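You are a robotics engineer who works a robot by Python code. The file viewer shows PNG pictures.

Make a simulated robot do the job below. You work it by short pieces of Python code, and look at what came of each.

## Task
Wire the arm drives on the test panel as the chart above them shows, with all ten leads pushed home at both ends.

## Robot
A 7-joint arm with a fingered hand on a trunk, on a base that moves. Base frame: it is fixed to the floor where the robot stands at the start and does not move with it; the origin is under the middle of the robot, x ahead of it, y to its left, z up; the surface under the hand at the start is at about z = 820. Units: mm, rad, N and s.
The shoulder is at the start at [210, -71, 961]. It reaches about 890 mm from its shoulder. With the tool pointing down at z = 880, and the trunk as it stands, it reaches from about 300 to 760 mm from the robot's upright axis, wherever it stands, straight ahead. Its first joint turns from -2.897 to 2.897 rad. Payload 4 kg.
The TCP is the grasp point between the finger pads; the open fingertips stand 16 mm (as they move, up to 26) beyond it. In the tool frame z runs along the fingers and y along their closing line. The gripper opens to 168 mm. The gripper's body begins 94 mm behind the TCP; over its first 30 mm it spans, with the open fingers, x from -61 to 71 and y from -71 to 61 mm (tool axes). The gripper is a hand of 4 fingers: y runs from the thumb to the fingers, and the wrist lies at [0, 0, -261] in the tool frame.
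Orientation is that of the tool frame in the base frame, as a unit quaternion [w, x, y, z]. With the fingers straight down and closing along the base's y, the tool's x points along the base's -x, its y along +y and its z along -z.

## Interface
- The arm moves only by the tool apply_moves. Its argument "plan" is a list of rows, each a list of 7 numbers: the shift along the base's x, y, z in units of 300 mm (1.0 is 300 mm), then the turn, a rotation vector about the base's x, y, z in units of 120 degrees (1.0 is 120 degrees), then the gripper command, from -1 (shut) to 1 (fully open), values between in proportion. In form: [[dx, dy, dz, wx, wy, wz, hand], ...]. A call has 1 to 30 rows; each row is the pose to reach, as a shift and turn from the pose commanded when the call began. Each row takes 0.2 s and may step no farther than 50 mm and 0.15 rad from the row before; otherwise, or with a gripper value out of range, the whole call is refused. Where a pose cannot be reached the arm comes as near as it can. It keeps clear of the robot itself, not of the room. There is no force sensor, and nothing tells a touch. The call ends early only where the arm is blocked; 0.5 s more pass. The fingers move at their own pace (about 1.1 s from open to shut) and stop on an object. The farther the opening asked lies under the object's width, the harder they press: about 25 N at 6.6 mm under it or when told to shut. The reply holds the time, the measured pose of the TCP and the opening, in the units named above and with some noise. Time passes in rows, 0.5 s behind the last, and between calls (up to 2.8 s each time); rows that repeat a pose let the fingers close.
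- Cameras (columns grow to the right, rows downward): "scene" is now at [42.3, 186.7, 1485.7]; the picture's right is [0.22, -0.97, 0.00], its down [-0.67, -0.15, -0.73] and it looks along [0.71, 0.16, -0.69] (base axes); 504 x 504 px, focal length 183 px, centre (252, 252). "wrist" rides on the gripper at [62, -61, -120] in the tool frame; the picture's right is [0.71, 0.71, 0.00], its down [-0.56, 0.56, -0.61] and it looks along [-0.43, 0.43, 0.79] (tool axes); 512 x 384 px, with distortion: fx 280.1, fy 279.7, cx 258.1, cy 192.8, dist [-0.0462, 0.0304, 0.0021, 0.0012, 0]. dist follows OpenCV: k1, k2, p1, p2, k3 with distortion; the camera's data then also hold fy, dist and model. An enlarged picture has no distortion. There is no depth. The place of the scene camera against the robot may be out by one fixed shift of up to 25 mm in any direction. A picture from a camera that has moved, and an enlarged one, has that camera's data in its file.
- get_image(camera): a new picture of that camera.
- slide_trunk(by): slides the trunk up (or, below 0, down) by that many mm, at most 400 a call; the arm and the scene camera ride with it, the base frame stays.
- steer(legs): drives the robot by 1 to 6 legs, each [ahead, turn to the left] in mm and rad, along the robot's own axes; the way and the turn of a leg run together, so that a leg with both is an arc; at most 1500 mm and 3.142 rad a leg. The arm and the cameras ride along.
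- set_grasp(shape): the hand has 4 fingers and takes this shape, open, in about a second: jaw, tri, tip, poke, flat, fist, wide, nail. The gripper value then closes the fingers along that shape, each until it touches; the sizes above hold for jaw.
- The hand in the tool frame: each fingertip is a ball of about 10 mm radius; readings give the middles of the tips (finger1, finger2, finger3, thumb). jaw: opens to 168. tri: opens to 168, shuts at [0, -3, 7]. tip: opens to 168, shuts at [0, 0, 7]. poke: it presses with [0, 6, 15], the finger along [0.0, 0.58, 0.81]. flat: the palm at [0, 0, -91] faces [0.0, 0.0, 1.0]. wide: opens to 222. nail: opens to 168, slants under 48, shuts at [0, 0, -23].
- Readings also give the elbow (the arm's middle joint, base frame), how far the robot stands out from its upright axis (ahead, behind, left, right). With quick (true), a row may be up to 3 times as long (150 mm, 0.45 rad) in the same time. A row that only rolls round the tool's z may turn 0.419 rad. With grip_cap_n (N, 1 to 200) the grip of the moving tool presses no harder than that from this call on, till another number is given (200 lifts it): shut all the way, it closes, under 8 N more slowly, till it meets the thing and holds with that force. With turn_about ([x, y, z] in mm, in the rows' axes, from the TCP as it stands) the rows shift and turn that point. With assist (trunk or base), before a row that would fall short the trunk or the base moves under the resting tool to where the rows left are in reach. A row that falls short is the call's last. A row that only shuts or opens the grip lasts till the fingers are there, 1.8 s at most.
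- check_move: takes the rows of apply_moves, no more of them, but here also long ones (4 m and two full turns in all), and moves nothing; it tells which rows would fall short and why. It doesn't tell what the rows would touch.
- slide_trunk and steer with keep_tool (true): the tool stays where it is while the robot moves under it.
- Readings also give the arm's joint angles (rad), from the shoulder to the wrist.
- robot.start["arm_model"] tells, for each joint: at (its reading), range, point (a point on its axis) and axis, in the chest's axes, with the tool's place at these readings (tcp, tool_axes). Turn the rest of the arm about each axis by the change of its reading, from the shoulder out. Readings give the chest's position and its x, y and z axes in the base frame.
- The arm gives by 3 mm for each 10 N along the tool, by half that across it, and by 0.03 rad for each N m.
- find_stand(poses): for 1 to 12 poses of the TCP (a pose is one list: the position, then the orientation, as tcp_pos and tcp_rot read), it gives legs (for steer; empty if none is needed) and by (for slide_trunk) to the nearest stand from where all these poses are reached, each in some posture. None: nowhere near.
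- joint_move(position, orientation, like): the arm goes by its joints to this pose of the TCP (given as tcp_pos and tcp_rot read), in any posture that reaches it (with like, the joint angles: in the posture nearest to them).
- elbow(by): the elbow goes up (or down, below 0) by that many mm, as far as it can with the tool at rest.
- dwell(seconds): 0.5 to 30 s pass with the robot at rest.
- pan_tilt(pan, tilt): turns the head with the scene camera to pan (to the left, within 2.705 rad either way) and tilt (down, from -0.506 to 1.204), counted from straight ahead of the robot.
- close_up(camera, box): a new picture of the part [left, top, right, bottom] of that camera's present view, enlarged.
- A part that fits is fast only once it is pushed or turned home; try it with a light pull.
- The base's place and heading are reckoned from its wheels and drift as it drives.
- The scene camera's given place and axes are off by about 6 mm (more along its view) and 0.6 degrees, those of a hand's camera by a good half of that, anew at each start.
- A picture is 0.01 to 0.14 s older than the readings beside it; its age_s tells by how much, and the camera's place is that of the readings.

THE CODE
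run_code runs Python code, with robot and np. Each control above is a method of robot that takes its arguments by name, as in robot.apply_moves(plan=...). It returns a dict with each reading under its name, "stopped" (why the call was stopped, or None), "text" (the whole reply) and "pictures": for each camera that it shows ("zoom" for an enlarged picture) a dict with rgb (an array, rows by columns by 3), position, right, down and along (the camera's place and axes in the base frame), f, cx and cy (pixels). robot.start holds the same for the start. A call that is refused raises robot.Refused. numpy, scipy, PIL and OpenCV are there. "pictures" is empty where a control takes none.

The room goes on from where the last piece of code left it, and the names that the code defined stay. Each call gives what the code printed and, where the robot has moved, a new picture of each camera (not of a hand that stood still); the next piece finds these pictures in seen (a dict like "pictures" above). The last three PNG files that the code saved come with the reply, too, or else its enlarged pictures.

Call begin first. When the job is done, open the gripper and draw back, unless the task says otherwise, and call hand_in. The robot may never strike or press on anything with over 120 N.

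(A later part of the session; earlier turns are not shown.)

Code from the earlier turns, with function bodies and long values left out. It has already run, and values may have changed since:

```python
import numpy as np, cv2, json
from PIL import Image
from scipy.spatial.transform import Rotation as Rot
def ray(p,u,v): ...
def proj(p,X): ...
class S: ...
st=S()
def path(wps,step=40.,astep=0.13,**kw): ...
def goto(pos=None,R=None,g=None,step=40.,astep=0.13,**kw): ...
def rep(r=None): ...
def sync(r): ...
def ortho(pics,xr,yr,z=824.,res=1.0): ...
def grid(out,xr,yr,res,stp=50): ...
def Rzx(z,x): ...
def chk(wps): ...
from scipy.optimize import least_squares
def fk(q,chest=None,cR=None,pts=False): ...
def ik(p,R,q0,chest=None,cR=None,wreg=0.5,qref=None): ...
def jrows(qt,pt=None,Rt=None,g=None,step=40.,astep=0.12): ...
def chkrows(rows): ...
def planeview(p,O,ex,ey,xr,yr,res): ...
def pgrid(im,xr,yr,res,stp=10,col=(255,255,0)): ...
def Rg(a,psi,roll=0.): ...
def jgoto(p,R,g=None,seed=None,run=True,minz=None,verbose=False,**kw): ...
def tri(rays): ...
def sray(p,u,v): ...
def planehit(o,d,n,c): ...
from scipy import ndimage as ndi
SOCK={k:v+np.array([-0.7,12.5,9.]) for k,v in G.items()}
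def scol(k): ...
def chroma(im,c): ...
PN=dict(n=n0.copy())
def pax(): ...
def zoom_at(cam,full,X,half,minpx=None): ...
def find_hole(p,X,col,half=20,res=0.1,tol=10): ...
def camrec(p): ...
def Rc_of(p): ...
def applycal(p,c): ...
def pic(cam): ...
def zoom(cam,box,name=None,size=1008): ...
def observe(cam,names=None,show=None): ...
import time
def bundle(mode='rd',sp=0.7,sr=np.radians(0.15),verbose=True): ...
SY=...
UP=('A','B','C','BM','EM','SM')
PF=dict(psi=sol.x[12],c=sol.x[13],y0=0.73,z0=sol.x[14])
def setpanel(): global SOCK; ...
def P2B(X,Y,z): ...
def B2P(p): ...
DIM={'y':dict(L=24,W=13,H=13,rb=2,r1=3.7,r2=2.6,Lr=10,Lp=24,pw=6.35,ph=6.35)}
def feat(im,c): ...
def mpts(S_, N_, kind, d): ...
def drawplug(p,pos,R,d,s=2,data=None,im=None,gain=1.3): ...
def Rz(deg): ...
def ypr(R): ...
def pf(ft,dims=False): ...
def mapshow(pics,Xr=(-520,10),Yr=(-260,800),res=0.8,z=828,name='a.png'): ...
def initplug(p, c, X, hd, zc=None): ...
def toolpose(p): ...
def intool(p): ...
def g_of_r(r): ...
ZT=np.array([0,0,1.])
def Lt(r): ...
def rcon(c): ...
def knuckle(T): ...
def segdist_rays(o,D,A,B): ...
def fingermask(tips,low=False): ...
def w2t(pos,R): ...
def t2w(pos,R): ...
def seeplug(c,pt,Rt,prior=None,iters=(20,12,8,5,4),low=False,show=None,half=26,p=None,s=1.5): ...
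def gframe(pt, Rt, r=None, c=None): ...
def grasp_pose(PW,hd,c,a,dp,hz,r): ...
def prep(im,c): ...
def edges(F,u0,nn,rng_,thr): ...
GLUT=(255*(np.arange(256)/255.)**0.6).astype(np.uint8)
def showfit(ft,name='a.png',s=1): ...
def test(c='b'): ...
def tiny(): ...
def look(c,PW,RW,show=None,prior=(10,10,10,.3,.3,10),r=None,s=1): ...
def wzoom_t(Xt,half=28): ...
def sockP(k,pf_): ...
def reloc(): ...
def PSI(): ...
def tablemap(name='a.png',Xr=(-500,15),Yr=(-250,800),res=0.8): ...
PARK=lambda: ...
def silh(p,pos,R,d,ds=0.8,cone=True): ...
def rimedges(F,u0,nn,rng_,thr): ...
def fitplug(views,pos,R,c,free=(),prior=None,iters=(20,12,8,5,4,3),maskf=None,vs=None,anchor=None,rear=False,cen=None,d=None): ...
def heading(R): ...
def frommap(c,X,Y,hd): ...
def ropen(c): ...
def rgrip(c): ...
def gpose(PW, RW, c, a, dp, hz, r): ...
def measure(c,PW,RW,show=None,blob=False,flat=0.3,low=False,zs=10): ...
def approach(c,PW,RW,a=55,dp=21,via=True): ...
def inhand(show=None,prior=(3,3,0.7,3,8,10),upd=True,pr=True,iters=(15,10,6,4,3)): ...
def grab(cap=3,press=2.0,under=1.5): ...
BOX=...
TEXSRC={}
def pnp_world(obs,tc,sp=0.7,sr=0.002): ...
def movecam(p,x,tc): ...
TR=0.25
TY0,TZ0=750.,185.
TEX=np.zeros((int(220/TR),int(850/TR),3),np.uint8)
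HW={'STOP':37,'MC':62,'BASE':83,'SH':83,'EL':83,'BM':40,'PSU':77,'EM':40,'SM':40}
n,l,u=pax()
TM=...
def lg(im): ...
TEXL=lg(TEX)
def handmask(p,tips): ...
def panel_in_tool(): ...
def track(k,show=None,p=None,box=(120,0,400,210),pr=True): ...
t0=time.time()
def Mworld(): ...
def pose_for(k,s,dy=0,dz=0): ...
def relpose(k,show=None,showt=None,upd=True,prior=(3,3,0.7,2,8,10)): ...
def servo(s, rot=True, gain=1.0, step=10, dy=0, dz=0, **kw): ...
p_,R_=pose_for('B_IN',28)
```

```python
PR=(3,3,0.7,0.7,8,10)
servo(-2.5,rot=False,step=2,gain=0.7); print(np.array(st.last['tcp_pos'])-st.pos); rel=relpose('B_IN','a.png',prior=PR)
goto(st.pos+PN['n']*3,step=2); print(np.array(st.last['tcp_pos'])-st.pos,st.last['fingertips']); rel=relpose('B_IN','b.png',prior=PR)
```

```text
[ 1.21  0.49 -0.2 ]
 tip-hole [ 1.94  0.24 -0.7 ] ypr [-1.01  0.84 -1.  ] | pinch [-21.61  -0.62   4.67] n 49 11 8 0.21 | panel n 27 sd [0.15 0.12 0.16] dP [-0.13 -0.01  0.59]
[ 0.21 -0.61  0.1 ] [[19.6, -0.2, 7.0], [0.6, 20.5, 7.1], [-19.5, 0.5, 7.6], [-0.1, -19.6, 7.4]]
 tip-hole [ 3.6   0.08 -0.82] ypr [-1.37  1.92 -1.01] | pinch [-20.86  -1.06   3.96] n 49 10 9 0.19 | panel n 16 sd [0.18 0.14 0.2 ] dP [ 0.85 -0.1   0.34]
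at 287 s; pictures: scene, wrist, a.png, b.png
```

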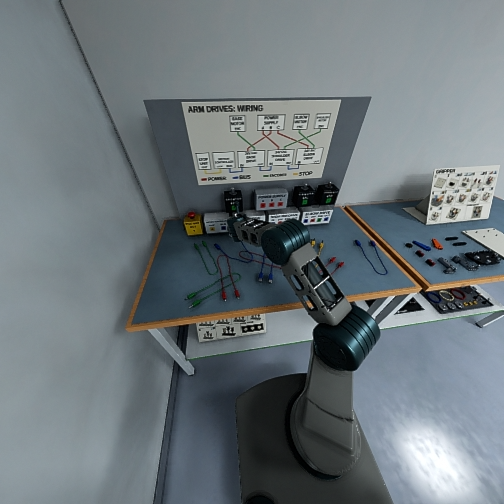

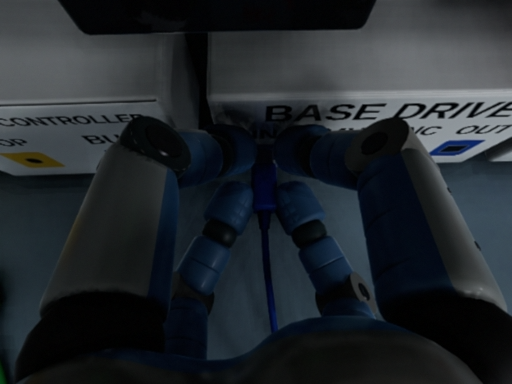

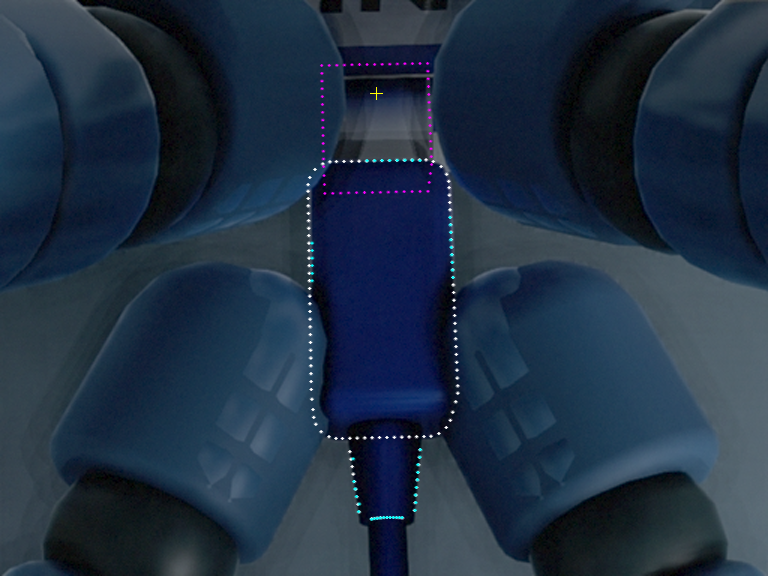

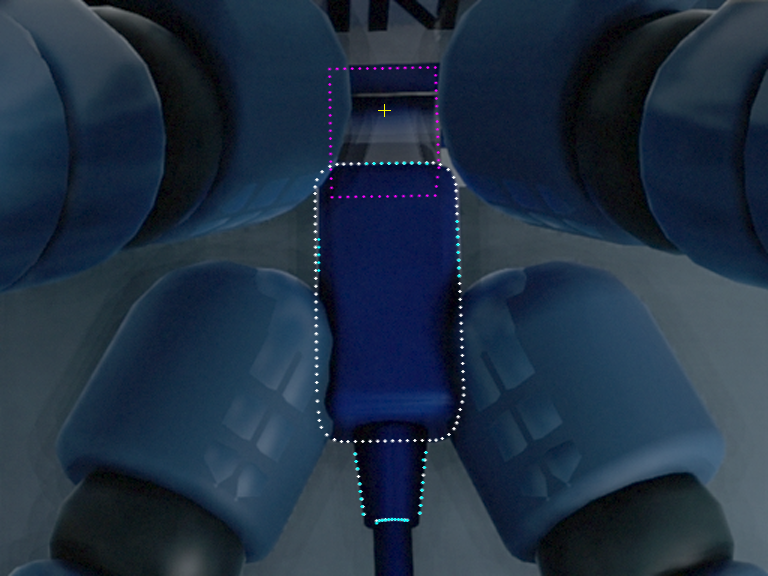

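```python
def depth(k,show=None):
    tr=track(k,None,pr=False); 
    print(' hand: dP',None if tr is None else (Mworld().T@st.dP,tr['n']),'read-cmd',Mworld().T@(np.array(st.last['tcp_pos'])-st.pos),'open',st.last['opening'],st.last['fingertips'])
    if show:
        p=wzoom_t(st.pl['pt']+st.pl['Rt'][:,0]*-10,34); Image.fromarray(GLUT[p['rgb']]).save(show)
goto(st.pos+[0,0,-0.7],None,g_of_r(19),grip_cap_n=14); st.last=robot.dwell(seconds=1); depth('B_IN','a.png')
goto(st.pos+PN['n']*3,step=2); depth('B_IN','b.png')
```

```text
hand: dP (array([ 0.68, -0.14,  0.45]), 21) read-cmd [-0.02 -0.51 -0.7 ] open 17.9 [[18.8, 0.2, 6.5], [-0.2, 20.8, 8.2], [-21.0, -0.3, 8.1], [-0.6, -18.6, 6.9]]
 hand: dP (array([ 1.55, -0.78,  0.92]), 12) read-cmd [-0.13 -0.81 -0.8 ] open 18.8 [[17.6, -0.6, 6.6], [0.4, 20.1, 7.4], [-19.9, 0.1, 6.7], [-0.3, -17.8, 6.2]]
at 290 s; pictures: scene, wrist, a.png, b.png
```

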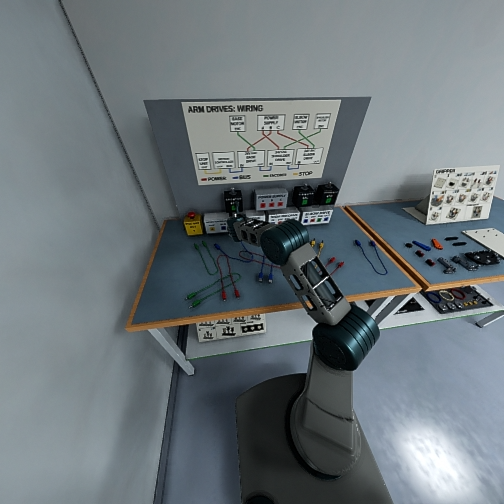

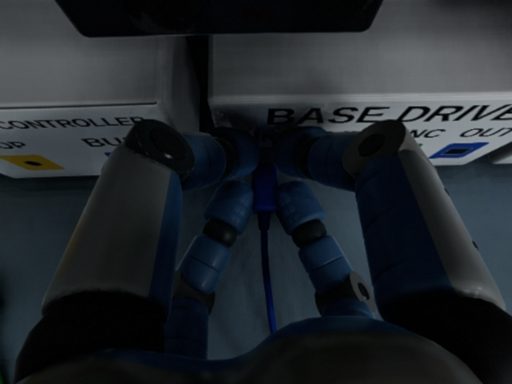

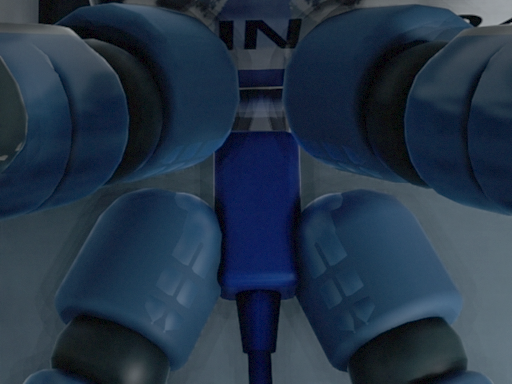

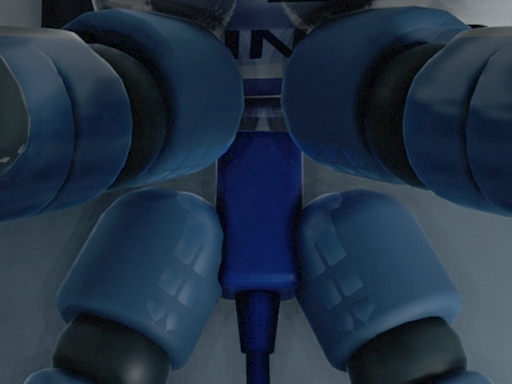

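```python
goto(None,None,g_of_r(13),grip_cap_n=14); st.last=robot.dwell(seconds=1); depth('B_IN','a.png')
goto(st.pos+PN['n']*3,step=2); depth('B_IN','b.png')
```

```text
hand: dP (array([ 0.63, -0.68,  1.49]), 46) read-cmd [ 0.82  0.03 -0.7 ] open 17.4 [[8.5, 0.5, 1.8], [0.4, 20.1, 7.4], [-19.4, -0.3, 6.3], [-0.5, -9.7, 2.3]]
 hand: dP (array([ 1.87, -0.8 ,  1.49]), 33) read-cmd [-0.87  0.04 -0.5 ] open 17.4 [[8.5, 0.5, 1.8], [0.4, 20.1, 7.4], [-19.0, 0.3, 5.4], [-0.5, -9.7, 2.3]]
at 296 s; pictures: scene, wrist, a.png, b.png
```

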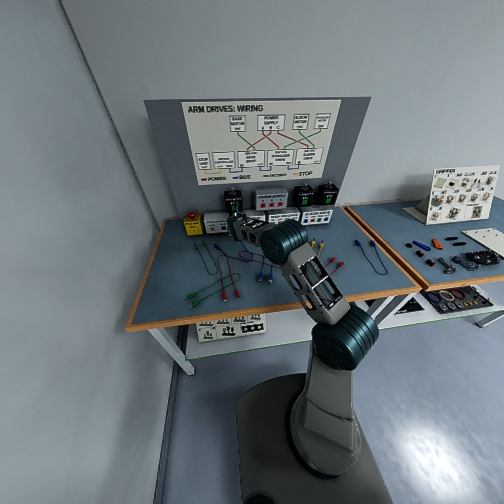

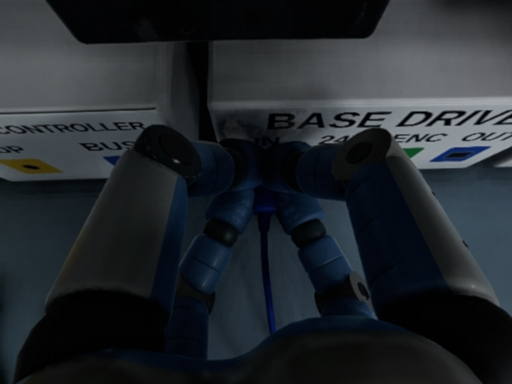

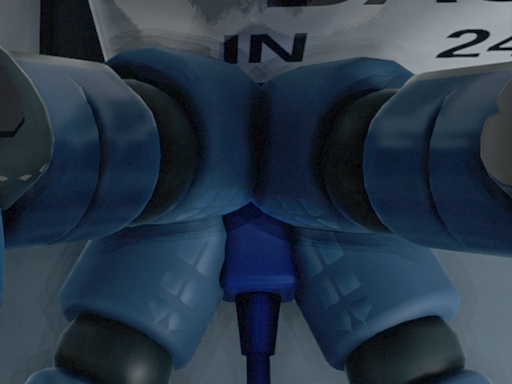

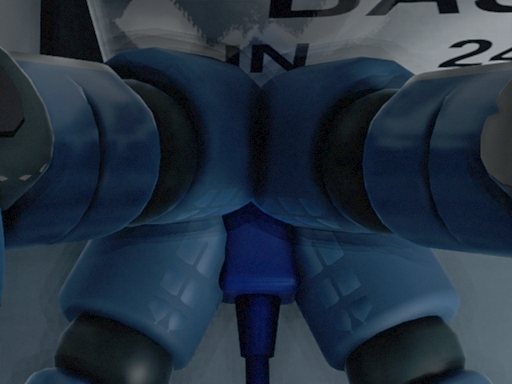

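```python
for i in range(4):
    goto(st.pos+PN['n']*2,step=2); depth('B_IN','b.png')
```

```text
hand: dP (array([ 2.94, -0.8 ,  1.57]), 28) read-cmd [-0.72  0.8  -1.3 ] open 17.7 [[8.5, 0.5, 1.8], [0.4, 20.1, 7.4], [-19.0, 0.3, 5.4], [-0.5, -9.7, 2.3]]
 hand: dP (array([ 4.42, -1.  ,  1.55]), 26) read-cmd [-2.2   1.06 -1.2 ] open 17.7 [[8.5, 0.5, 1.8], [0.4, 20.1, 7.4], [-19.0, 0.3, 5.4], [-0.5, -9.7, 2.3]]
 hand: dP (array([ 3.88, -0.78,  1.58]), 17) read-cmd [-3.51  0.82 -1.1 ] open 17.7 [[8.5, 0.5, 1.8], [0.4, 20.1, 7.4], [-19.0, 0.3, 5.4], [-0.5, -9.7, 2.3]]
 hand: dP (array([ 5.3 , -0.99,  1.59]), 14) read-cmd [-4.99  1.08 -1.1 ] open 17.9 [[8.5, 0.5, 1.8], [0.4, 20.1, 7.4], [-19.0, 0.3, 5.4], [-0.5, -9.7, 2.3]]
at 305 s; pictures: scene, wrist, b.png
```

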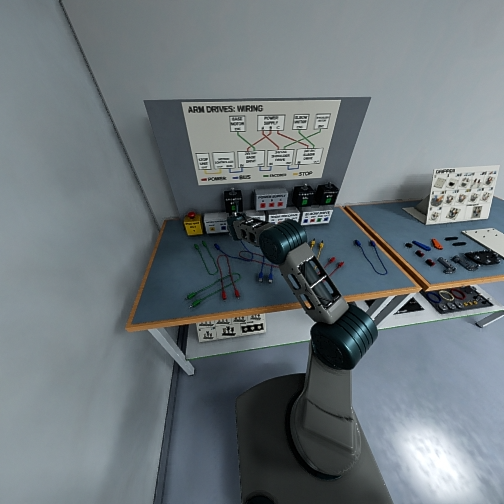

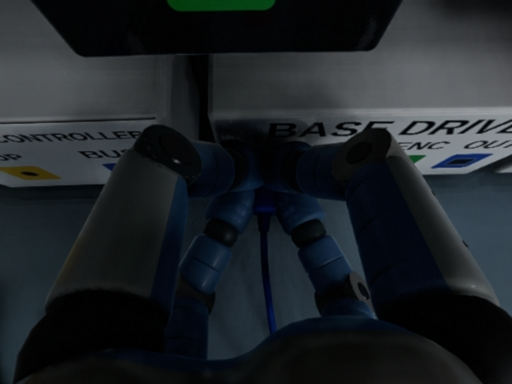

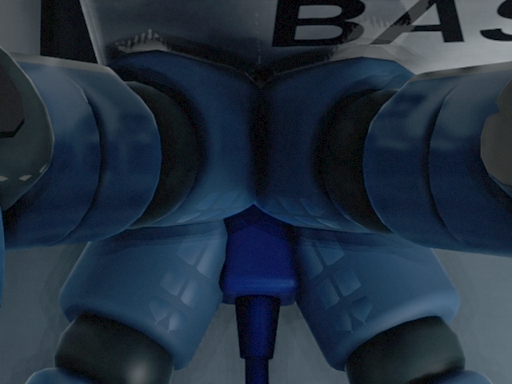

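```python
def seated(k,c,show=None):
    tr=track(k,None,pr=False)
    pt,Rt=tr['c'],tr['M']; p=wzoom_t(pt-Rt[:,0]*18,32)
    ft=fitplug([p],pt,Rt,c,prior=[8,0.5,0.3,3,1.5,3],iters=(40,25,15,8,5,4),maskf=fingermask(st.last['fingertips'],True),cen=np.array([0.,0,0]),rear=(c!='b'))
    print(' seated',k,': body front - face',tr['M'].T@(ft['pos']-tr['c']),'ypr',ypr(tr['M'].T@ft['R']),'n',ft['n'],ft['nrim'],ft['nfront'],'%.2f'%ft['med'],'panel n',tr['n'])
    if show: showfit(ft,show,1.5)
    return ft
goto(st.pos-PN['n']*2.5,step=2)
goto(None,None,g_of_r(25.5)); st.last=robot.dwell(seconds=0.5); print(st.last['opening'],st.last['fingertips'],Mworld().T@(np.array(st.last['tcp_pos'])-st.pos))
path([(st.pos-PN['n']*12,None,None,4),(st.pos-PN['n']*24+[0,0,6],None,None,6)]); st.dP=None
ft=seated('B_IN','b','a.png')
```

```text
30.6 [[15.0, 0.2, 2.4], [0.1, 21.9, 5.0], [-20.6, 0.2, 4.2], [0.2, -15.2, 2.3]] [-5.17  2.97 -1.4 ]
 seated B_IN : body front - face [ 3.79 -0.24 -0.3 ] ypr [-2.55 -2.35 -3.42] n 62 0 15 0.63 panel n 40
at 312 s; pictures: scene, wrist, a.png
```

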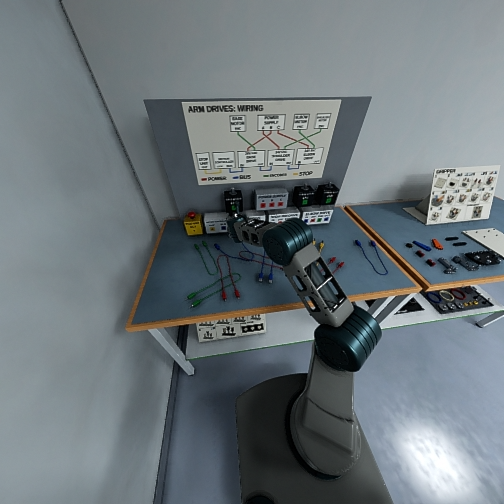

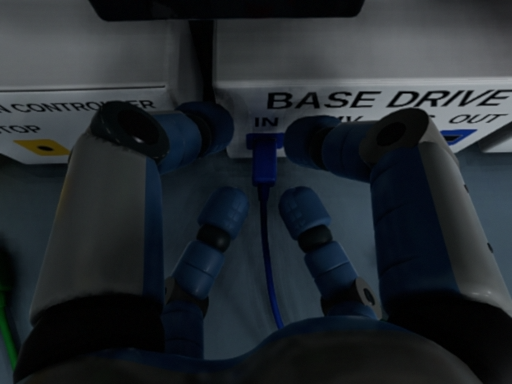

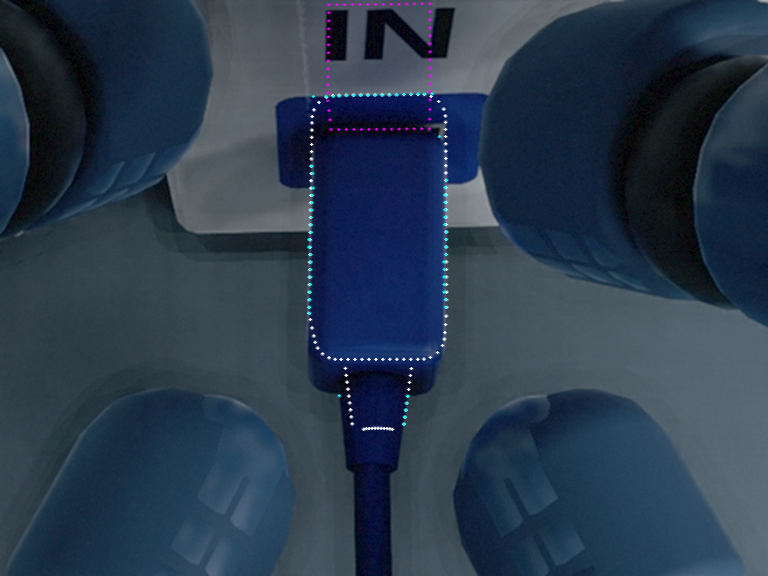

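```python
def seated(k,c,show=None,x0=-0.5,s=1.5):
    tr=track(k,None,pr=False)
    if tr is None: return None
    pt,Rt=tr['c']+tr['M'][:,0]*x0,tr['M']; p=wzoom_t(pt-Rt[:,0]*18,32)
    fm=fingermask(st.last['fingertips'],True)
    def mf(p,u0):
        X=np.array([planehit(*ray(p,*u),tr['M'][:,0],tr['M'][:,0]@tr['c']) for u in u0]); Y=(X-tr['c'])@tr['M']
        return fm(p,u0)&(Y[:,2]<(-13 if k!='STOP_OUT' else -28))
    ft=fitplug([p],pt,Rt,c,prior=[8,0.5,0.3,3,1.5,3],iters=(30,20,12,8,5,4),maskf=mf,cen=np.array([0.,0,0]),rear=(c!='b'))
    ft['gap']=-(tr['M'].T@(ft['pos']-tr['c']))[0]
    print(' seated',k,': body front - face',tr['M'].T@(ft['pos']-tr['c']),'ypr',ypr(tr['M'].T@ft['R']),'n',ft['n'],ft['nrim'],ft['nfront'],'%.2f'%ft['med'],'sd',ft['sd'][:3],'panel n',tr['n'])
    if show: showfit(ft,show,s)
    return ft
goto(st.pos-PN['n']*15+[0,0,15],None,0.2); st.last=robot.dwell(seconds=0.5)
ft=seated('B_IN','b','a.png')
p_=SOCK['B_IN']+Mworld()@np.array([-75,-50,55]); R_=Rg(70,PSI()+45); print(chk([(p_,R_,0.4)])[:80]); goto(p_,R_,0.4); st.last=robot.dwell(seconds=0.5)
ft=seated('B_IN','b','b.png')
```

```text
seated B_IN : body front - face [-0.02  0.42 -0.27] ypr [-2.74 -1.66  3.06] n 66 11 0 0.33 sd [0.23 0.22 0.3 ] panel n 80
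every row is in reach
fingertips at the last pose, as now bent (base frame): [[8
 seated B_IN : body front - face [-0.53  0.29 -0.06] ypr [-3.5   0.16  4.65] n 67 11 0 0.17 sd [0.35 0.21 0.42] panel n 253
at 315 s; pictures: scene, wrist, a.png, b.png
```

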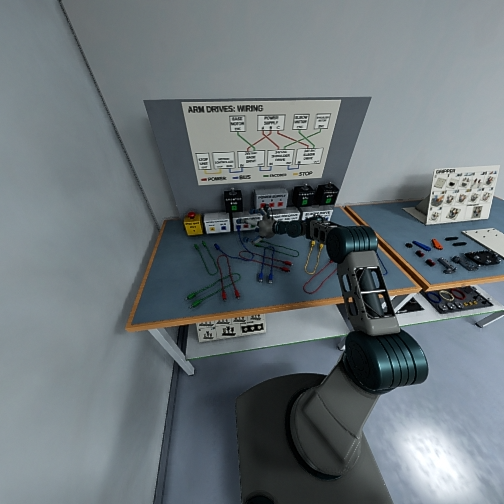

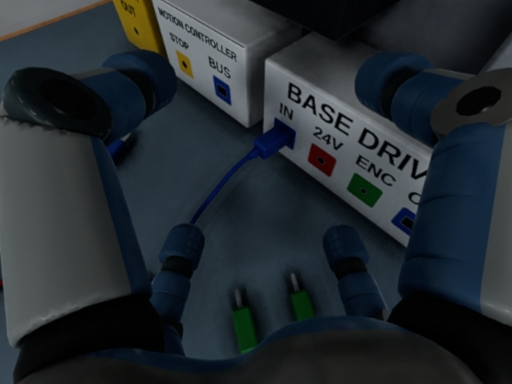

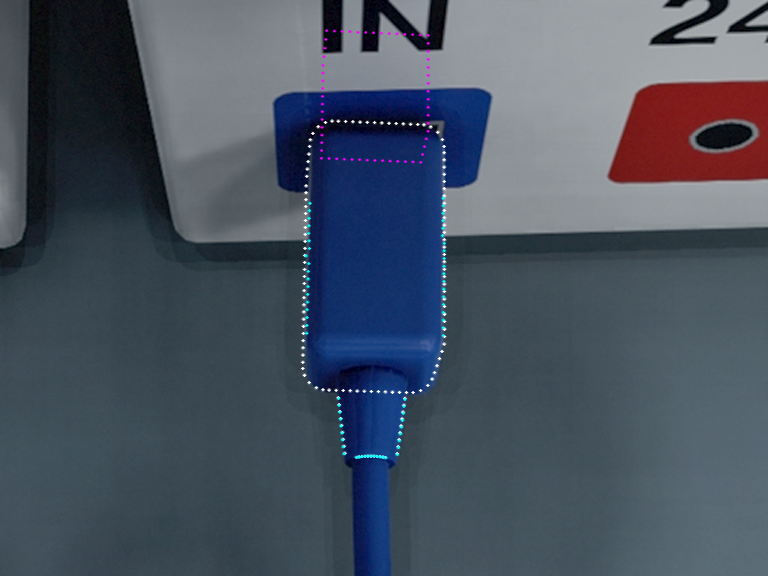

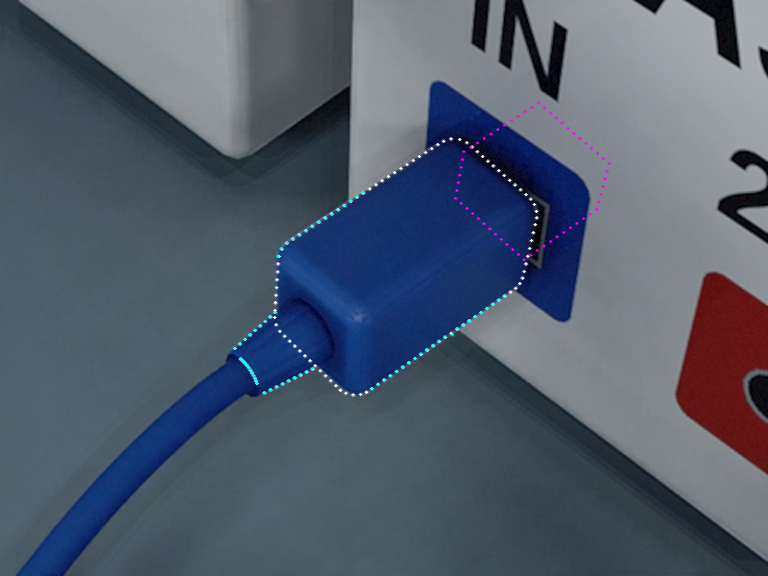

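```python
def tipspose(k,X,dz,r,a=55):
    R=Rg(a,PSI()); L=SOCK[k]+Mworld()@np.array([X,0,dz])+(st.dP if st.dP is not None else 0); return L-R@Lt(r),R
def defl(): return Mworld().T@(np.array(st.last['tcp_pos'])-st.pos)
r_=19.0
goto(*tipspose('B_IN',-55,30,r_),g_of_r(r_)); track('B_IN'); goto(*tipspose('B_IN',-44,1,r_),step=8); tr=track('B_IN'); print(defl())
for X in (-38,-36,-34,-32,-30,-28):
    dp0=st.dP.copy(); goto(st.pos+PN['n']*(6 if X==-38 else 2),step=3); track('B_IN',pr=False); print(X,'dP',Mworld().T@st.dP,'defl',defl(),np.array(st.last['fingertips'])[[1,2]].ravel())
p=wzoom_t(Lt(r_)+ZT*8,34); Image.fromarray(GLUT[p['rgb']]).save('b.png')
path([(st.pos-PN['n']*14,None,None,4),(st.pos-PN['n']*24+[0,0,25],None,None,8)]); goto(None,None,0.2); st.dP=None; st.last=robot.dwell(seconds=0.5)
ft=seated('B_IN','b','a.png')
```

```text
panel: hole - nominal [-0.52 -0.13  1.41] rot [-0.09 -0.14  0.06] n 103 med px 0.07 sd [0.05 0.03 0.06]
 panel: hole - nominal [-0.97 -0.19  1.21] rot [-0.06 -0.13  0.09] n 98 med px 0.06 sd [0.04 0.02 0.05]
[ 2.4  -0.68 -2.42]
-38 dP [-0.04 -0.76  1.15] defl [ 0.4  -0.85 -1.42] [  0.3  18.8   6.2 -19.4   0.1   5.5]
-36 dP [-0.52 -0.55  1.3 ] defl [ 1.79 -1.08 -0.82] [  0.3  18.8   6.2 -19.4   0.1   5.5]
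-34 dP [-0.03 -1.22  1.22] defl [ 1.97  1.48 -0.92] [  0.3  18.8   6.2 -19.4   0.1   5.5]
-32 dP [ 0.78 -1.29 -0.09] defl [ 0.99  0.31 -0.42] [  0.7  19.7   7.9 -20.6  -0.3   8.3]
-30 dP [ 1.86 -1.43  0.43] defl [-0.97  0.91  0.28] [  0.   20.8   7.3 -19.2   0.1   8. ]
-28 dP [ 2.85 -1.5   1.11] defl [-1.47  0.8  -0.42] [  0.5  20.5   6.  -19.2   0.1   8. ]
 seated B_IN : body front - face [-0.63 -0.08  0.02] ypr [-0.67  0.42 -0.36] n 74 11 0 0.22 sd [0.2  0.21 0.38] panel n 81
at 326 s; pictures: scene, wrist, b.png, a.png
```

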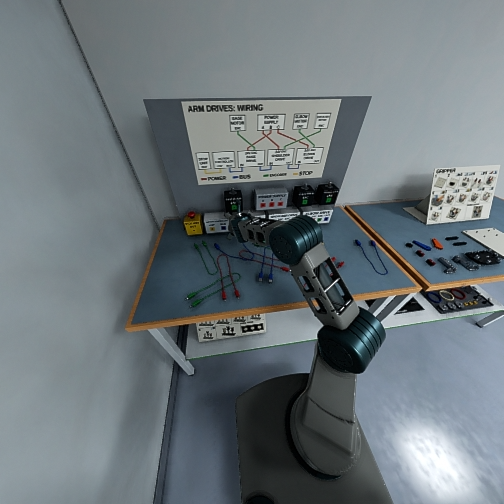

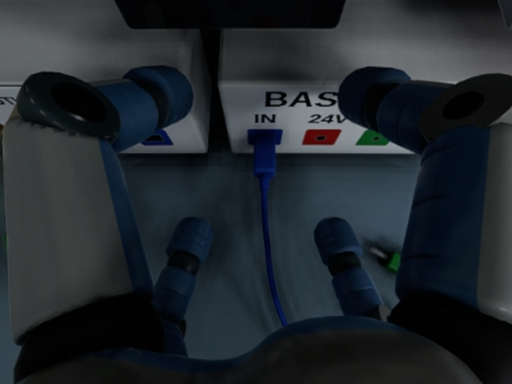

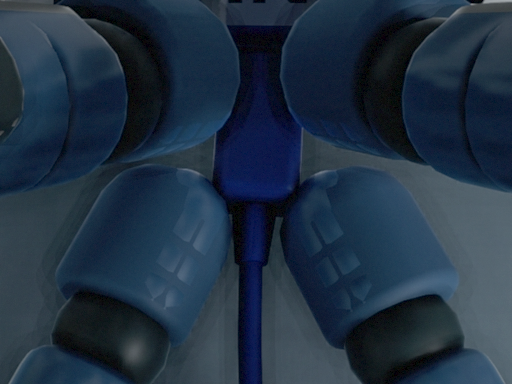

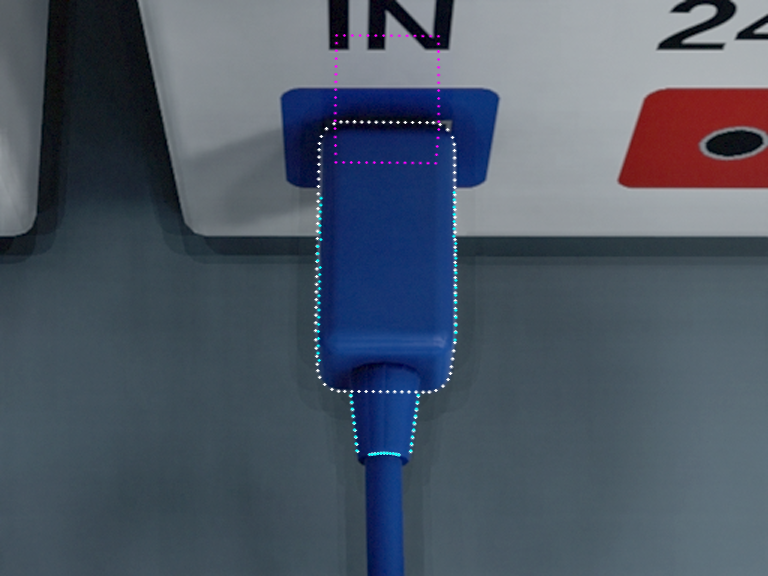

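```python
r_=21.
goto(*tipspose('B_IN',-55,30,r_),g_of_r(r_)); track('B_IN',pr=False); goto(*tipspose('B_IN',-42,0,16.5),step=8)
goto(None,None,g_of_r(15.5),grip_cap_n=14); st.last=robot.dwell(seconds=0.7); track('B_IN',pr=False); print(Mworld().T@st.dP,defl(),st.last['opening'],st.last['fingertips'])
for i in range(6):
    goto(st.pos+PN['n']*(5 if i==0 else 2.5),step=3); track('B_IN',pr=False); print(i,'dP',Mworld().T@st.dP,'defl',defl(),np.array(st.last['fingertips'])[[1,2]].ravel())
    if defl()[0]<-6.5: break
p=wzoom_t(Lt(r_)+ZT*8,34); Image.fromarray(GLUT[p['rgb']]).save('b.png')
goto(st.pos-PN['n']*6,step=3); goto(None,None,g_of_r(22)); path([(st.pos-PN['n']*8,None,None,4),(st.pos-PN['n']*20+[0,0,25],None,None,8)]); goto(None,None,0.2); st.dP=None; st.last=robot.dwell(seconds=0.5)
ft=seated('B_IN','b','a.png')
```

```text
[-0.58 -0.54  0.36] [0.85 0.85 0.2 ] 10.9 [[15.2, 0.1, 6.2], [-0.4, 15.7, 6.8], [-15.0, 0.2, 7.3], [0.0, -15.7, 7.3]]
0 dP [-0.13  0.04  0.19] defl [0.51 0.03 0.2 ] [ -0.7  15.5   6.1 -15.    0.2   7.3]
1 dP [1.69 0.09 0.02] defl [-0.63 -0.56 -0.1 ] [  0.7  16.    7.4 -15.8  -0.2   7.3]
2 dP [ 3.02 -0.12  1.1 ] defl [-1.33 -0.69 -0.3 ] [  0.7  16.    7.4 -14.4  -0.4   5.8]
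3 dP [ 4.95 -0.89  1.11] defl [-3.68  3.11 -0.8 ] [  0.7  16.    7.4 -14.9  -0.2   6.8]
4 dP [ 7.01 -0.93  1.29] defl [-5.76  3.28 -0.8 ] [  0.7  16.    7.4 -14.9  -0.2   6.8]
5 dP [ 8.85 -0.97  1.24] defl [-7.77  1.75 -0.8 ] [  0.7  16.    7.4 -14.9  -0.2   6.8]
 seated B_IN : body front - face [ 0.19 -0.29  0.01] ypr [ 0.14  0.29 -0.7 ] n 72 11 0 0.27 sd [0.2  0.21 0.38] panel n 80
at 340 s; pictures: scene, wrist, b.png, a.png
```

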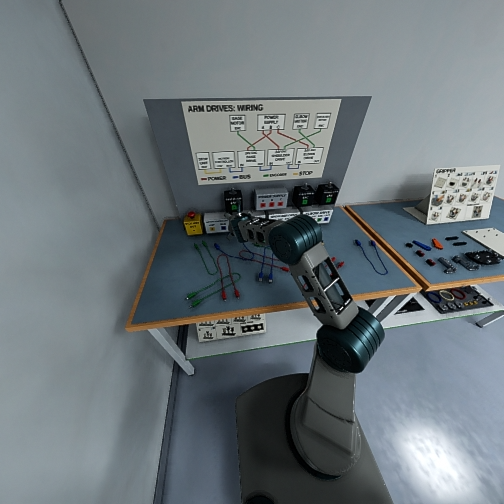

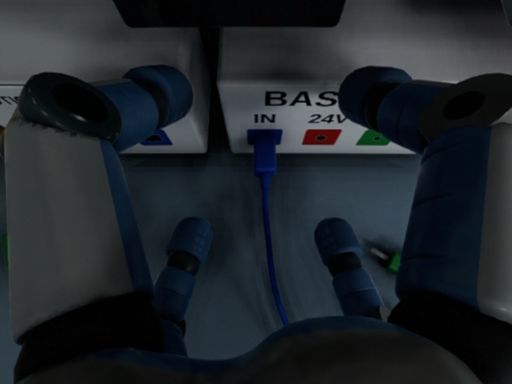

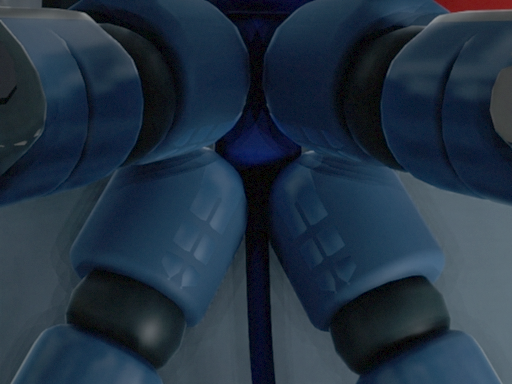

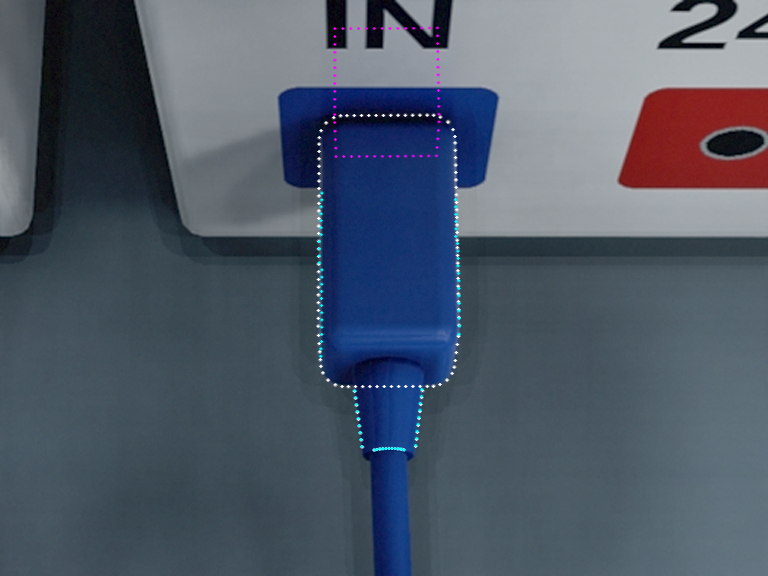

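```python
def up(z=980,back=0):
    if st.pos[2]<z: goto(np.r_[st.pos[:2]-PN['n'][:2]*back,z],step=25)
def park(res=1.0,**kw):
    X=B2P(st.pos)[0]; up(1000,max(0,X+110))
    r=jgoto(*PARK(),g=g_of_r(28),minz=950,seed=[1.36,-0.47,0.63,0.79,-0.49,1.1,2.48]); tablemap(res=res,**kw)
DONE=['B_IN']
park(0.8)
```

```text
at 346 s; pictures: scene, wrist, a.png
```

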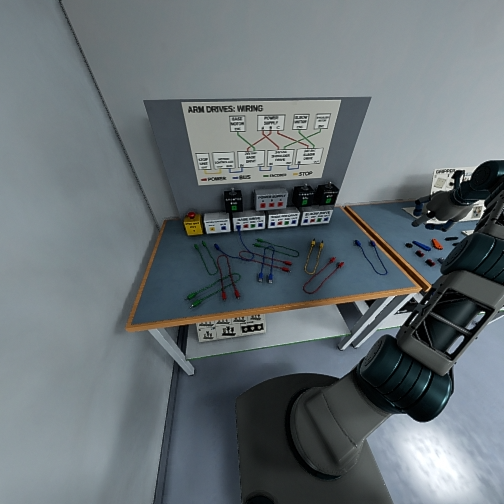

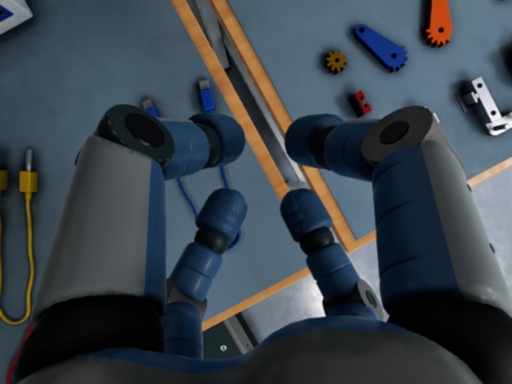

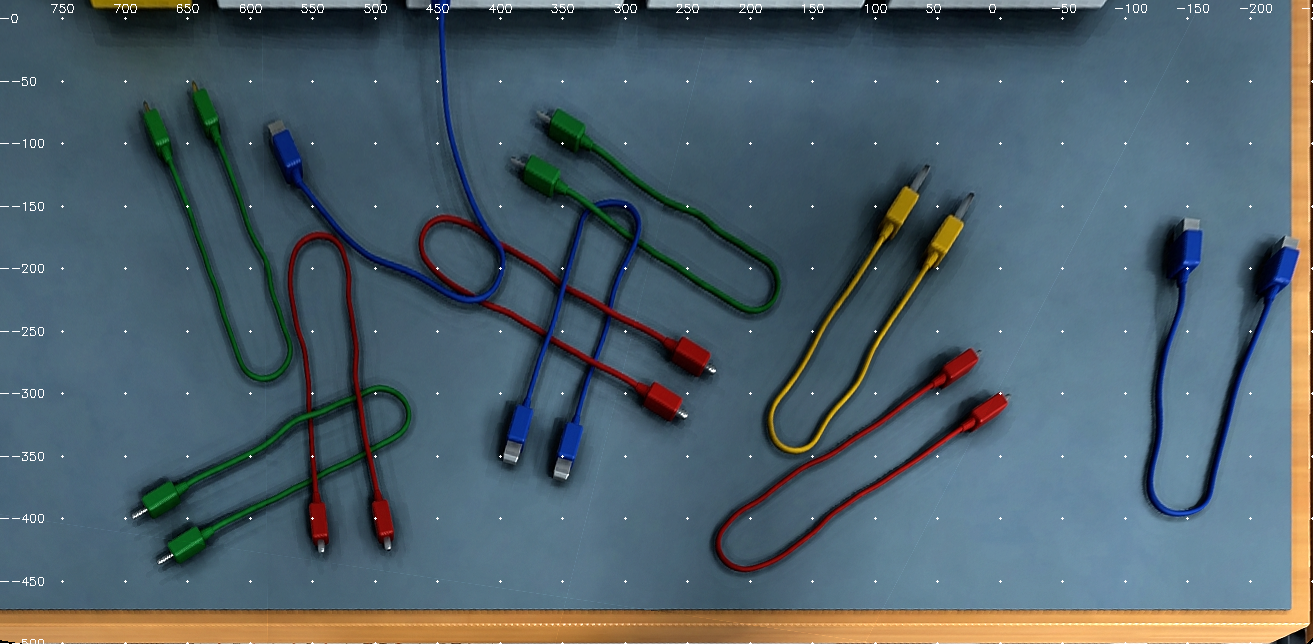

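```python
def relpose(k,show=None,showt=None,upd=True,prior=(3,3,0.7,0.7,8,10),s=1.0):
    tr=track(k,showt,pr=False); ft=inhand(None,pr=False,upd=upd,prior=prior); d=DIM[st.pl['c']]
    if tr is None:
        O,M=panel_in_tool(); tr=dict(c=O+M@np.array([0,SY[k],118*(k in UP)])+st.R.T@st.dP,M=M,n=0,sd=np.zeros(3))
    tip=tr['M'].T@(ft['pos']+ft['R'][:,0]*d['Lp']-tr['c']); e=ypr(tr['M'].T@ft['R']); L,ee=gframe(ft['pos'],ft['R'])
    print(' tip-hole',tip,'ypr',e,'| pinch',L.round(1),'n',ft['n'],ft['nrim'],ft['nfront'],'%.2f'%ft['med'],'| panel',tr['n'],'dP',(Mworld().T@st.dP).round(1),'defl',defl().round(1))
    if show:
        p=ft['data'][0][0]; im=drawplug(p,ft['pos'],ft['R'],ft['d'],s,ft['data'][0],im=cv2.resize(GLUT[p['rgb']],None,fx=s,fy=s,interpolation=cv2.INTER_CUBIC))
        cv2.drawMarker(im,tuple(int(round(a*s)) for a in proj(p,tr['c'])),(255,255,0),0,12,1); Image.fromarray(im).save(show)
    st.rel=dict(tip=tip,R=tr['M'].T@ft['R'],ft=ft,tr=tr); return st.rel
def lift(h=40,show='b.png'):
    goto(st.pos+[0,0,10],step=4); goto(st.pos+[0,0,h-10],step=10); return inhand(show,prior=(3,3,0.7,0.7,8,10))
def carry(k,via=(),s=28,dzv=12):
    st.dP=None; p_,R_=pose_for(k,s); wps=[(w[0],w[1],None,15) for w in via]+[(p_+[0,0,dzv]-PN['n']*15,R_,None,15),(p_,R_,None,10)]
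    t=chk([w[:3] for w in wps])
    if not t.startswith('every'): print(t[:300]); return None
    path(wps,astep=0.06); return relpose(k)
def align(k):
    servo(10); relpose(k); 
    ang=Rot.from_matrix(st.rel['R']).magnitude()
    servo(4,rot=ang>np.radians(2.5)); relpose(k)
    servo(1.8,rot=False,gain=0.8); return relpose(k,'c.png')
PW,RW=frommap('b',-108,572,18)
ft=approach('b',PW,RW); ft=grab(); ft=lift(); rel=carry('MC_BUS'); rel=align('MC_BUS')
```

```text
map: front at [-97.4  576.03 827.55] heading 24.5 n 120 / 129 0.22
 plug [-100.11  574.59  828.35] ypr [23.67  0.13  0.01] n 98 rim 11 front 17 0.31 | read-cmd [ 3.45 -0.   -0.32]
 plug [-98.14 574.87 829.46] ypr [23.45  0.08 -0.01] n 82 rim 9 front 17 0.24 | read-cmd [ 1.07  0.39 -0.53]
 down: read-cmd [ 1.56 -0.18  0.27]
 shut: 27.2 [[18.7, 0.2, 4.8], [-0.5, 21.2, 6.2], [-21.8, -0.2, 4.8], [0.0, -19.4, 6.6]] read-cmd [ 1.96  1.02 -0.23]
 in hand: pinch [-21.53  -0.04   3.07] tilt,yaw,roll [55.03  1.02 -0.01] | tip [-87.26 580.78 828.44] ypr [24.47  0.03 -0.01] n 45 rim 9 front 8 0.38 | read-cmd [ 1.96  1.02 -0.23]
 in hand: pinch [-22.33  -0.31   2.44] tilt,yaw,roll [65.7   1.29 -0.31] | tip [-87.14 581.04 862.31] ypr [24.76 10.69 -0.07] n 41 rim 0 front 8 0.21 | read-cmd [ 1.06  0.42 -1.03]
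 tip-hole [-27.98   0.99   4.48] ypr [  0.19 -10.25  -0.12] | pinch [-21.1  -0.4   2.8] n 53 6 8 0.27 | panel 145 dP [-1.3 -0.7  1.2] defl [ 2.8  0.2 -1. ]
 tip-hole [-10.9    0.17   1.24] ypr [-0.23 -1.61  0.11] | pinch [-21.   -0.3   2.9] n 51 9 7 0.34 | panel 87 dP [-0.4 -1.2  0.7] defl [-0.1  0.6 -0.2]
 tip-hole [-3.48 -0.56  0.45] ypr [-0.23 -1.73  0.12] | pinch [-21.1  -0.3   2.8] n 52 8 7 0.30 | panel 58 dP [-0.9 -0.7  0.4] defl [ 1.3 -0.4 -0.5]
 tip-hole [-2.11  0.11  0.25] ypr [-0.1  -1.4   0.05] | pinch [-21.1  -0.4   2.9] n 52 8 7 0.39 | panel 51 dP [-0.5 -0.7 -0.1] defl [2.6 0.2 1. ]
at 363 s; pictures: scene, wrist, a.png, b.png, c.png
```

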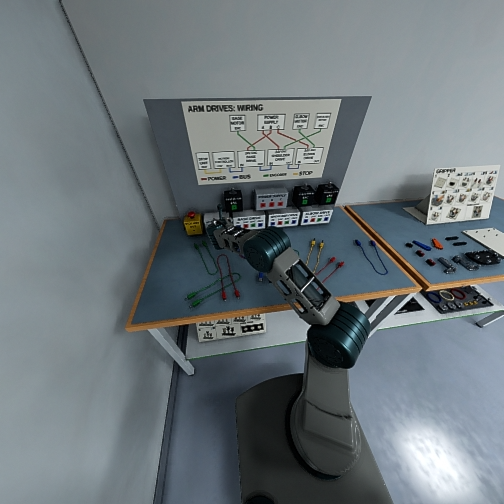

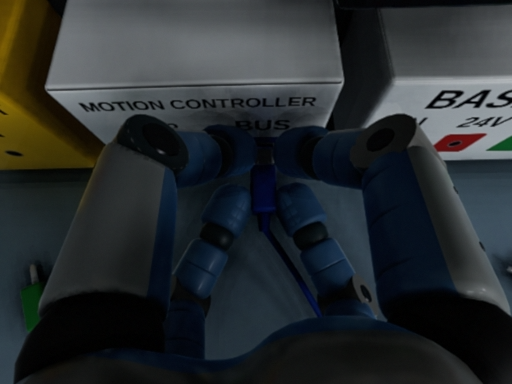

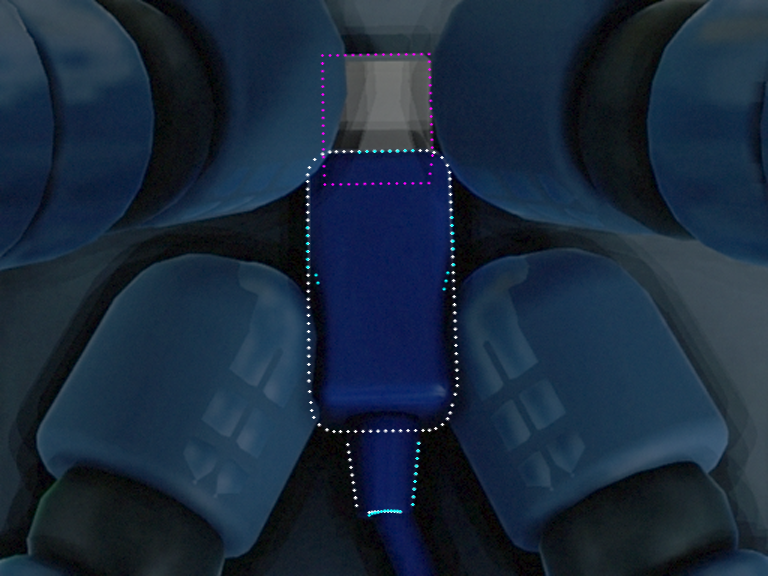

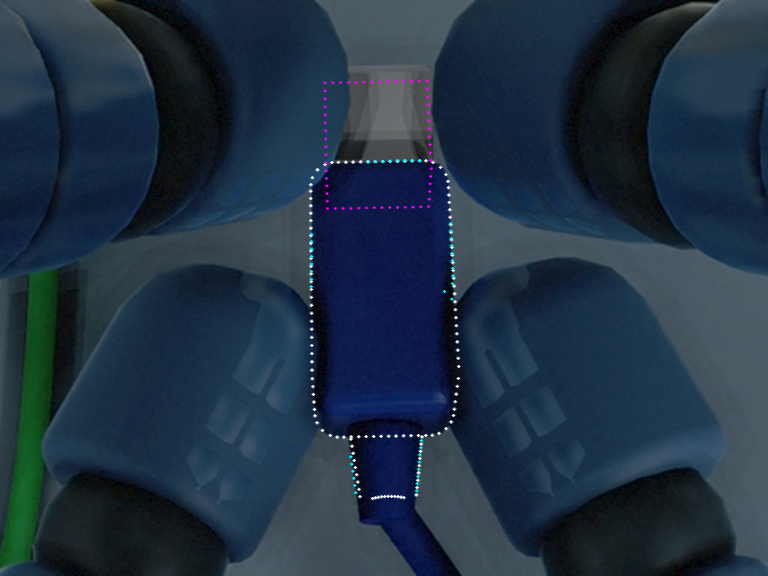

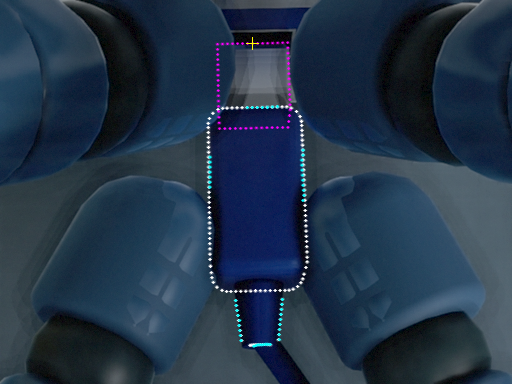

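```python
def inhand(show=None,prior=(3,3,0.7,0.7,8,10),upd=True,pr=True,iters=(12,8,6,4,3)):
    c=st.pl['c']; pt,Rt=st.pl['pt'],st.pl['Rt']; d=DIM[c]
    p=wzoom_t(pt+Rt[:,0]*((min(d['Lp'],16)-38)/2),31); mf=fingermask(st.last['fingertips'],True)
    f0=fitplug([p],pt,Rt,c,prior=list(prior[:4])+[min(prior[4],0.7),prior[5]],iters=(20,12,8),maskf=mf)
    ft=fitplug([p],f0['pos'],f0['R'],c,prior=prior,iters=iters,maskf=mf,anchor=st.pl.get('anchor') or (pt,Rt))
    if ft['nrim']<5 or ft['nfront']<2:
        print('  (weak fit: pitch kept)'); ft=fitplug([p],f0['pos'],f0['R'],c,prior=[prior[0],prior[1],0.3,prior[3],0.3,prior[5]],iters=iters,maskf=mf,anchor=(pt,Rt))
    if show: showfit(ft,show,1)
    L,e=gframe(ft['pos'],ft['R']); P,R=t2w(ft['pos'],ft['R'])
    if pr: print(' in hand: pinch',L.round(1),'tilt,yaw,roll',e.round(1),'| tip',B2P(P+R[:,0]*d['Lp']).round(1),'ypr',(ypr(R)-[PSI(),0,0]).round(1),'n',ft['n'],ft['nrim'],ft['nfront'],'%.2f'%ft['med'],'| defl',defl().round(1))
    if upd: st.pl['pt'],st.pl['Rt']=ft['pos'],ft['R']
    return ft
def start(k,dep=3.5):
    servo(-dep+1.5,rot=False,step=1.5,gain=0.7); goto(st.pos+PN['n']*1.5,step=1.5); return relpose(k,'a.png')
def firm(k,extra=4.5):
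    c=st.pl['c']; rem=DIM[c]['Lp']-st.rel['tip'][0]; d0=defl()[0]
    goto(st.pos+[0,0,-0.5],None,g_of_r(12.5),grip_cap_n=14); st.last=robot.dwell(seconds=1)
    print(' firm:',st.last['opening'],st.last['fingertips'],'defl',defl().round(1))
    tot=0
    while tot<rem+extra+1:
        s_=min(3,rem+extra+1-tot); goto(st.pos+PN['n']*s_,step=1.5); tot+=s_
        df=defl(); print('  push',round(tot,1),'of',round(rem,1),'defl',df.round(1))
        if df[0]-d0<-5.5: break
    st.df=df[0]-d0; print('  advance',round(tot+st.df,1))
def release(k):
    c=st.pl['c']; goto(st.pos+PN['n']*min(st.df+2,0),step=2)
    goto(None,None,g_of_r(rgrip(c)+3.9)); st.last=robot.dwell(seconds=0.5)
    path([(st.pos-PN['n']*12,None,None,4),(st.pos-PN['n']*24+[0,0,6],None,None,6)]); st.dP=None
def home(k,c,show='b.png',lim=6.5):
    # press on the rear shoulders with the lower pair closed about the cone
    goto(None,None,g_of_r(21)); goto(*tipspose(k,-46,3,21),step=8); track(k,pr=False); goto(*tipspose(k,-42,0,16.5),step=8)
    goto(None,None,g_of_r(15.5),grip_cap_n=14); st.last=robot.dwell(seconds=0.7); d0=defl()[0]; out=[]
    for i in range(7):
        goto(st.pos+PN['n']*(6 if i==0 else 2.5),step=2.5); out.append(round(defl()[0]-d0,1))
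        if out[-1]<-lim: break
    print(' home: defl',out,defl().round(1))
    goto(st.pos+PN['n']*min(out[-1]+1,0),step=3); goto(None,None,g_of_r(22)); path([(st.pos-PN['n']*8,None,None,4),(st.pos-PN['n']*20+[0,0,25],None,None,8)]); goto(None,None,g_of_r(34)); st.dP=None; st.last=robot.dwell(seconds=0.5)
    return seated(k,c,show,0,1)
rel=start('MC_BUS')
```

```text
tip-hole [1.96 0.06 0.12] ypr [-0.31 -1.72  0.12] | pinch [-20.5  -0.3   2.9] n 53 7 8 0.37 | panel 22 dP [ 0.4 -0.9  0.1] defl [-0.4  1.5  0.6]
at 365 s; pictures: scene, wrist, a.png
```

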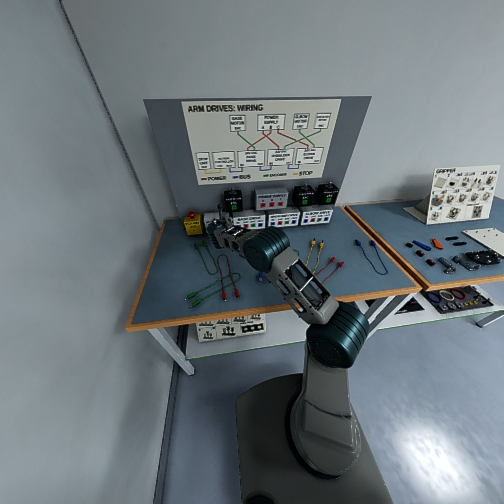

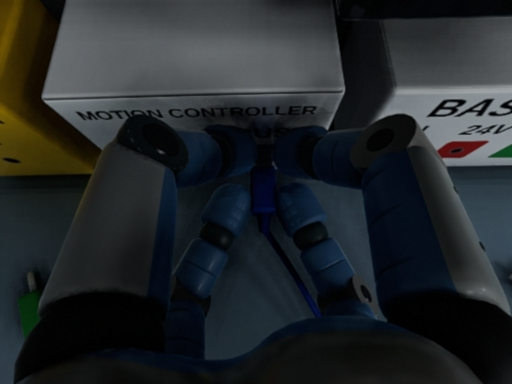

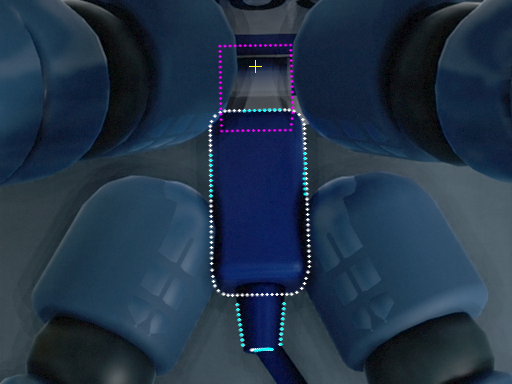

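```python
firm('MC_BUS'); release('MC_BUS'); ft=seated('MC_BUS','b','a.png',-1,1)
```

```text
firm: 25.7 [[9.2, -0.1, -0.4], [-0.2, 18.6, 5.2], [-19.4, -0.7, 5.1], [0.1, -11.9, 1.8]] defl [ 0.4 -0.5  0.2]
  push 3 of 10.0 defl [-0.6  1.  -1.3]
  push 6 of 10.0 defl [-0.4  1.4 -0.5]
  push 9 of 10.0 defl [-2.5  0.7 -0.8]
  push 12 of 10.0 defl [-2.4  0.8 -0.8]
  push 15 of 10.0 defl [-3.7  1.4 -1. ]
  push 15.5 of 10.0 defl [-4.   1.4 -1. ]
  advance 11.9
 seated MC_BUS : body front - face [ 1.99 -0.23  0.  ] ypr [ 2.32  0.01 -0.73] n 5 0 0 0.10 sd [2.78 3.17 6.09] panel n 59
at 382 s; pictures: scene, wrist, a.png
```

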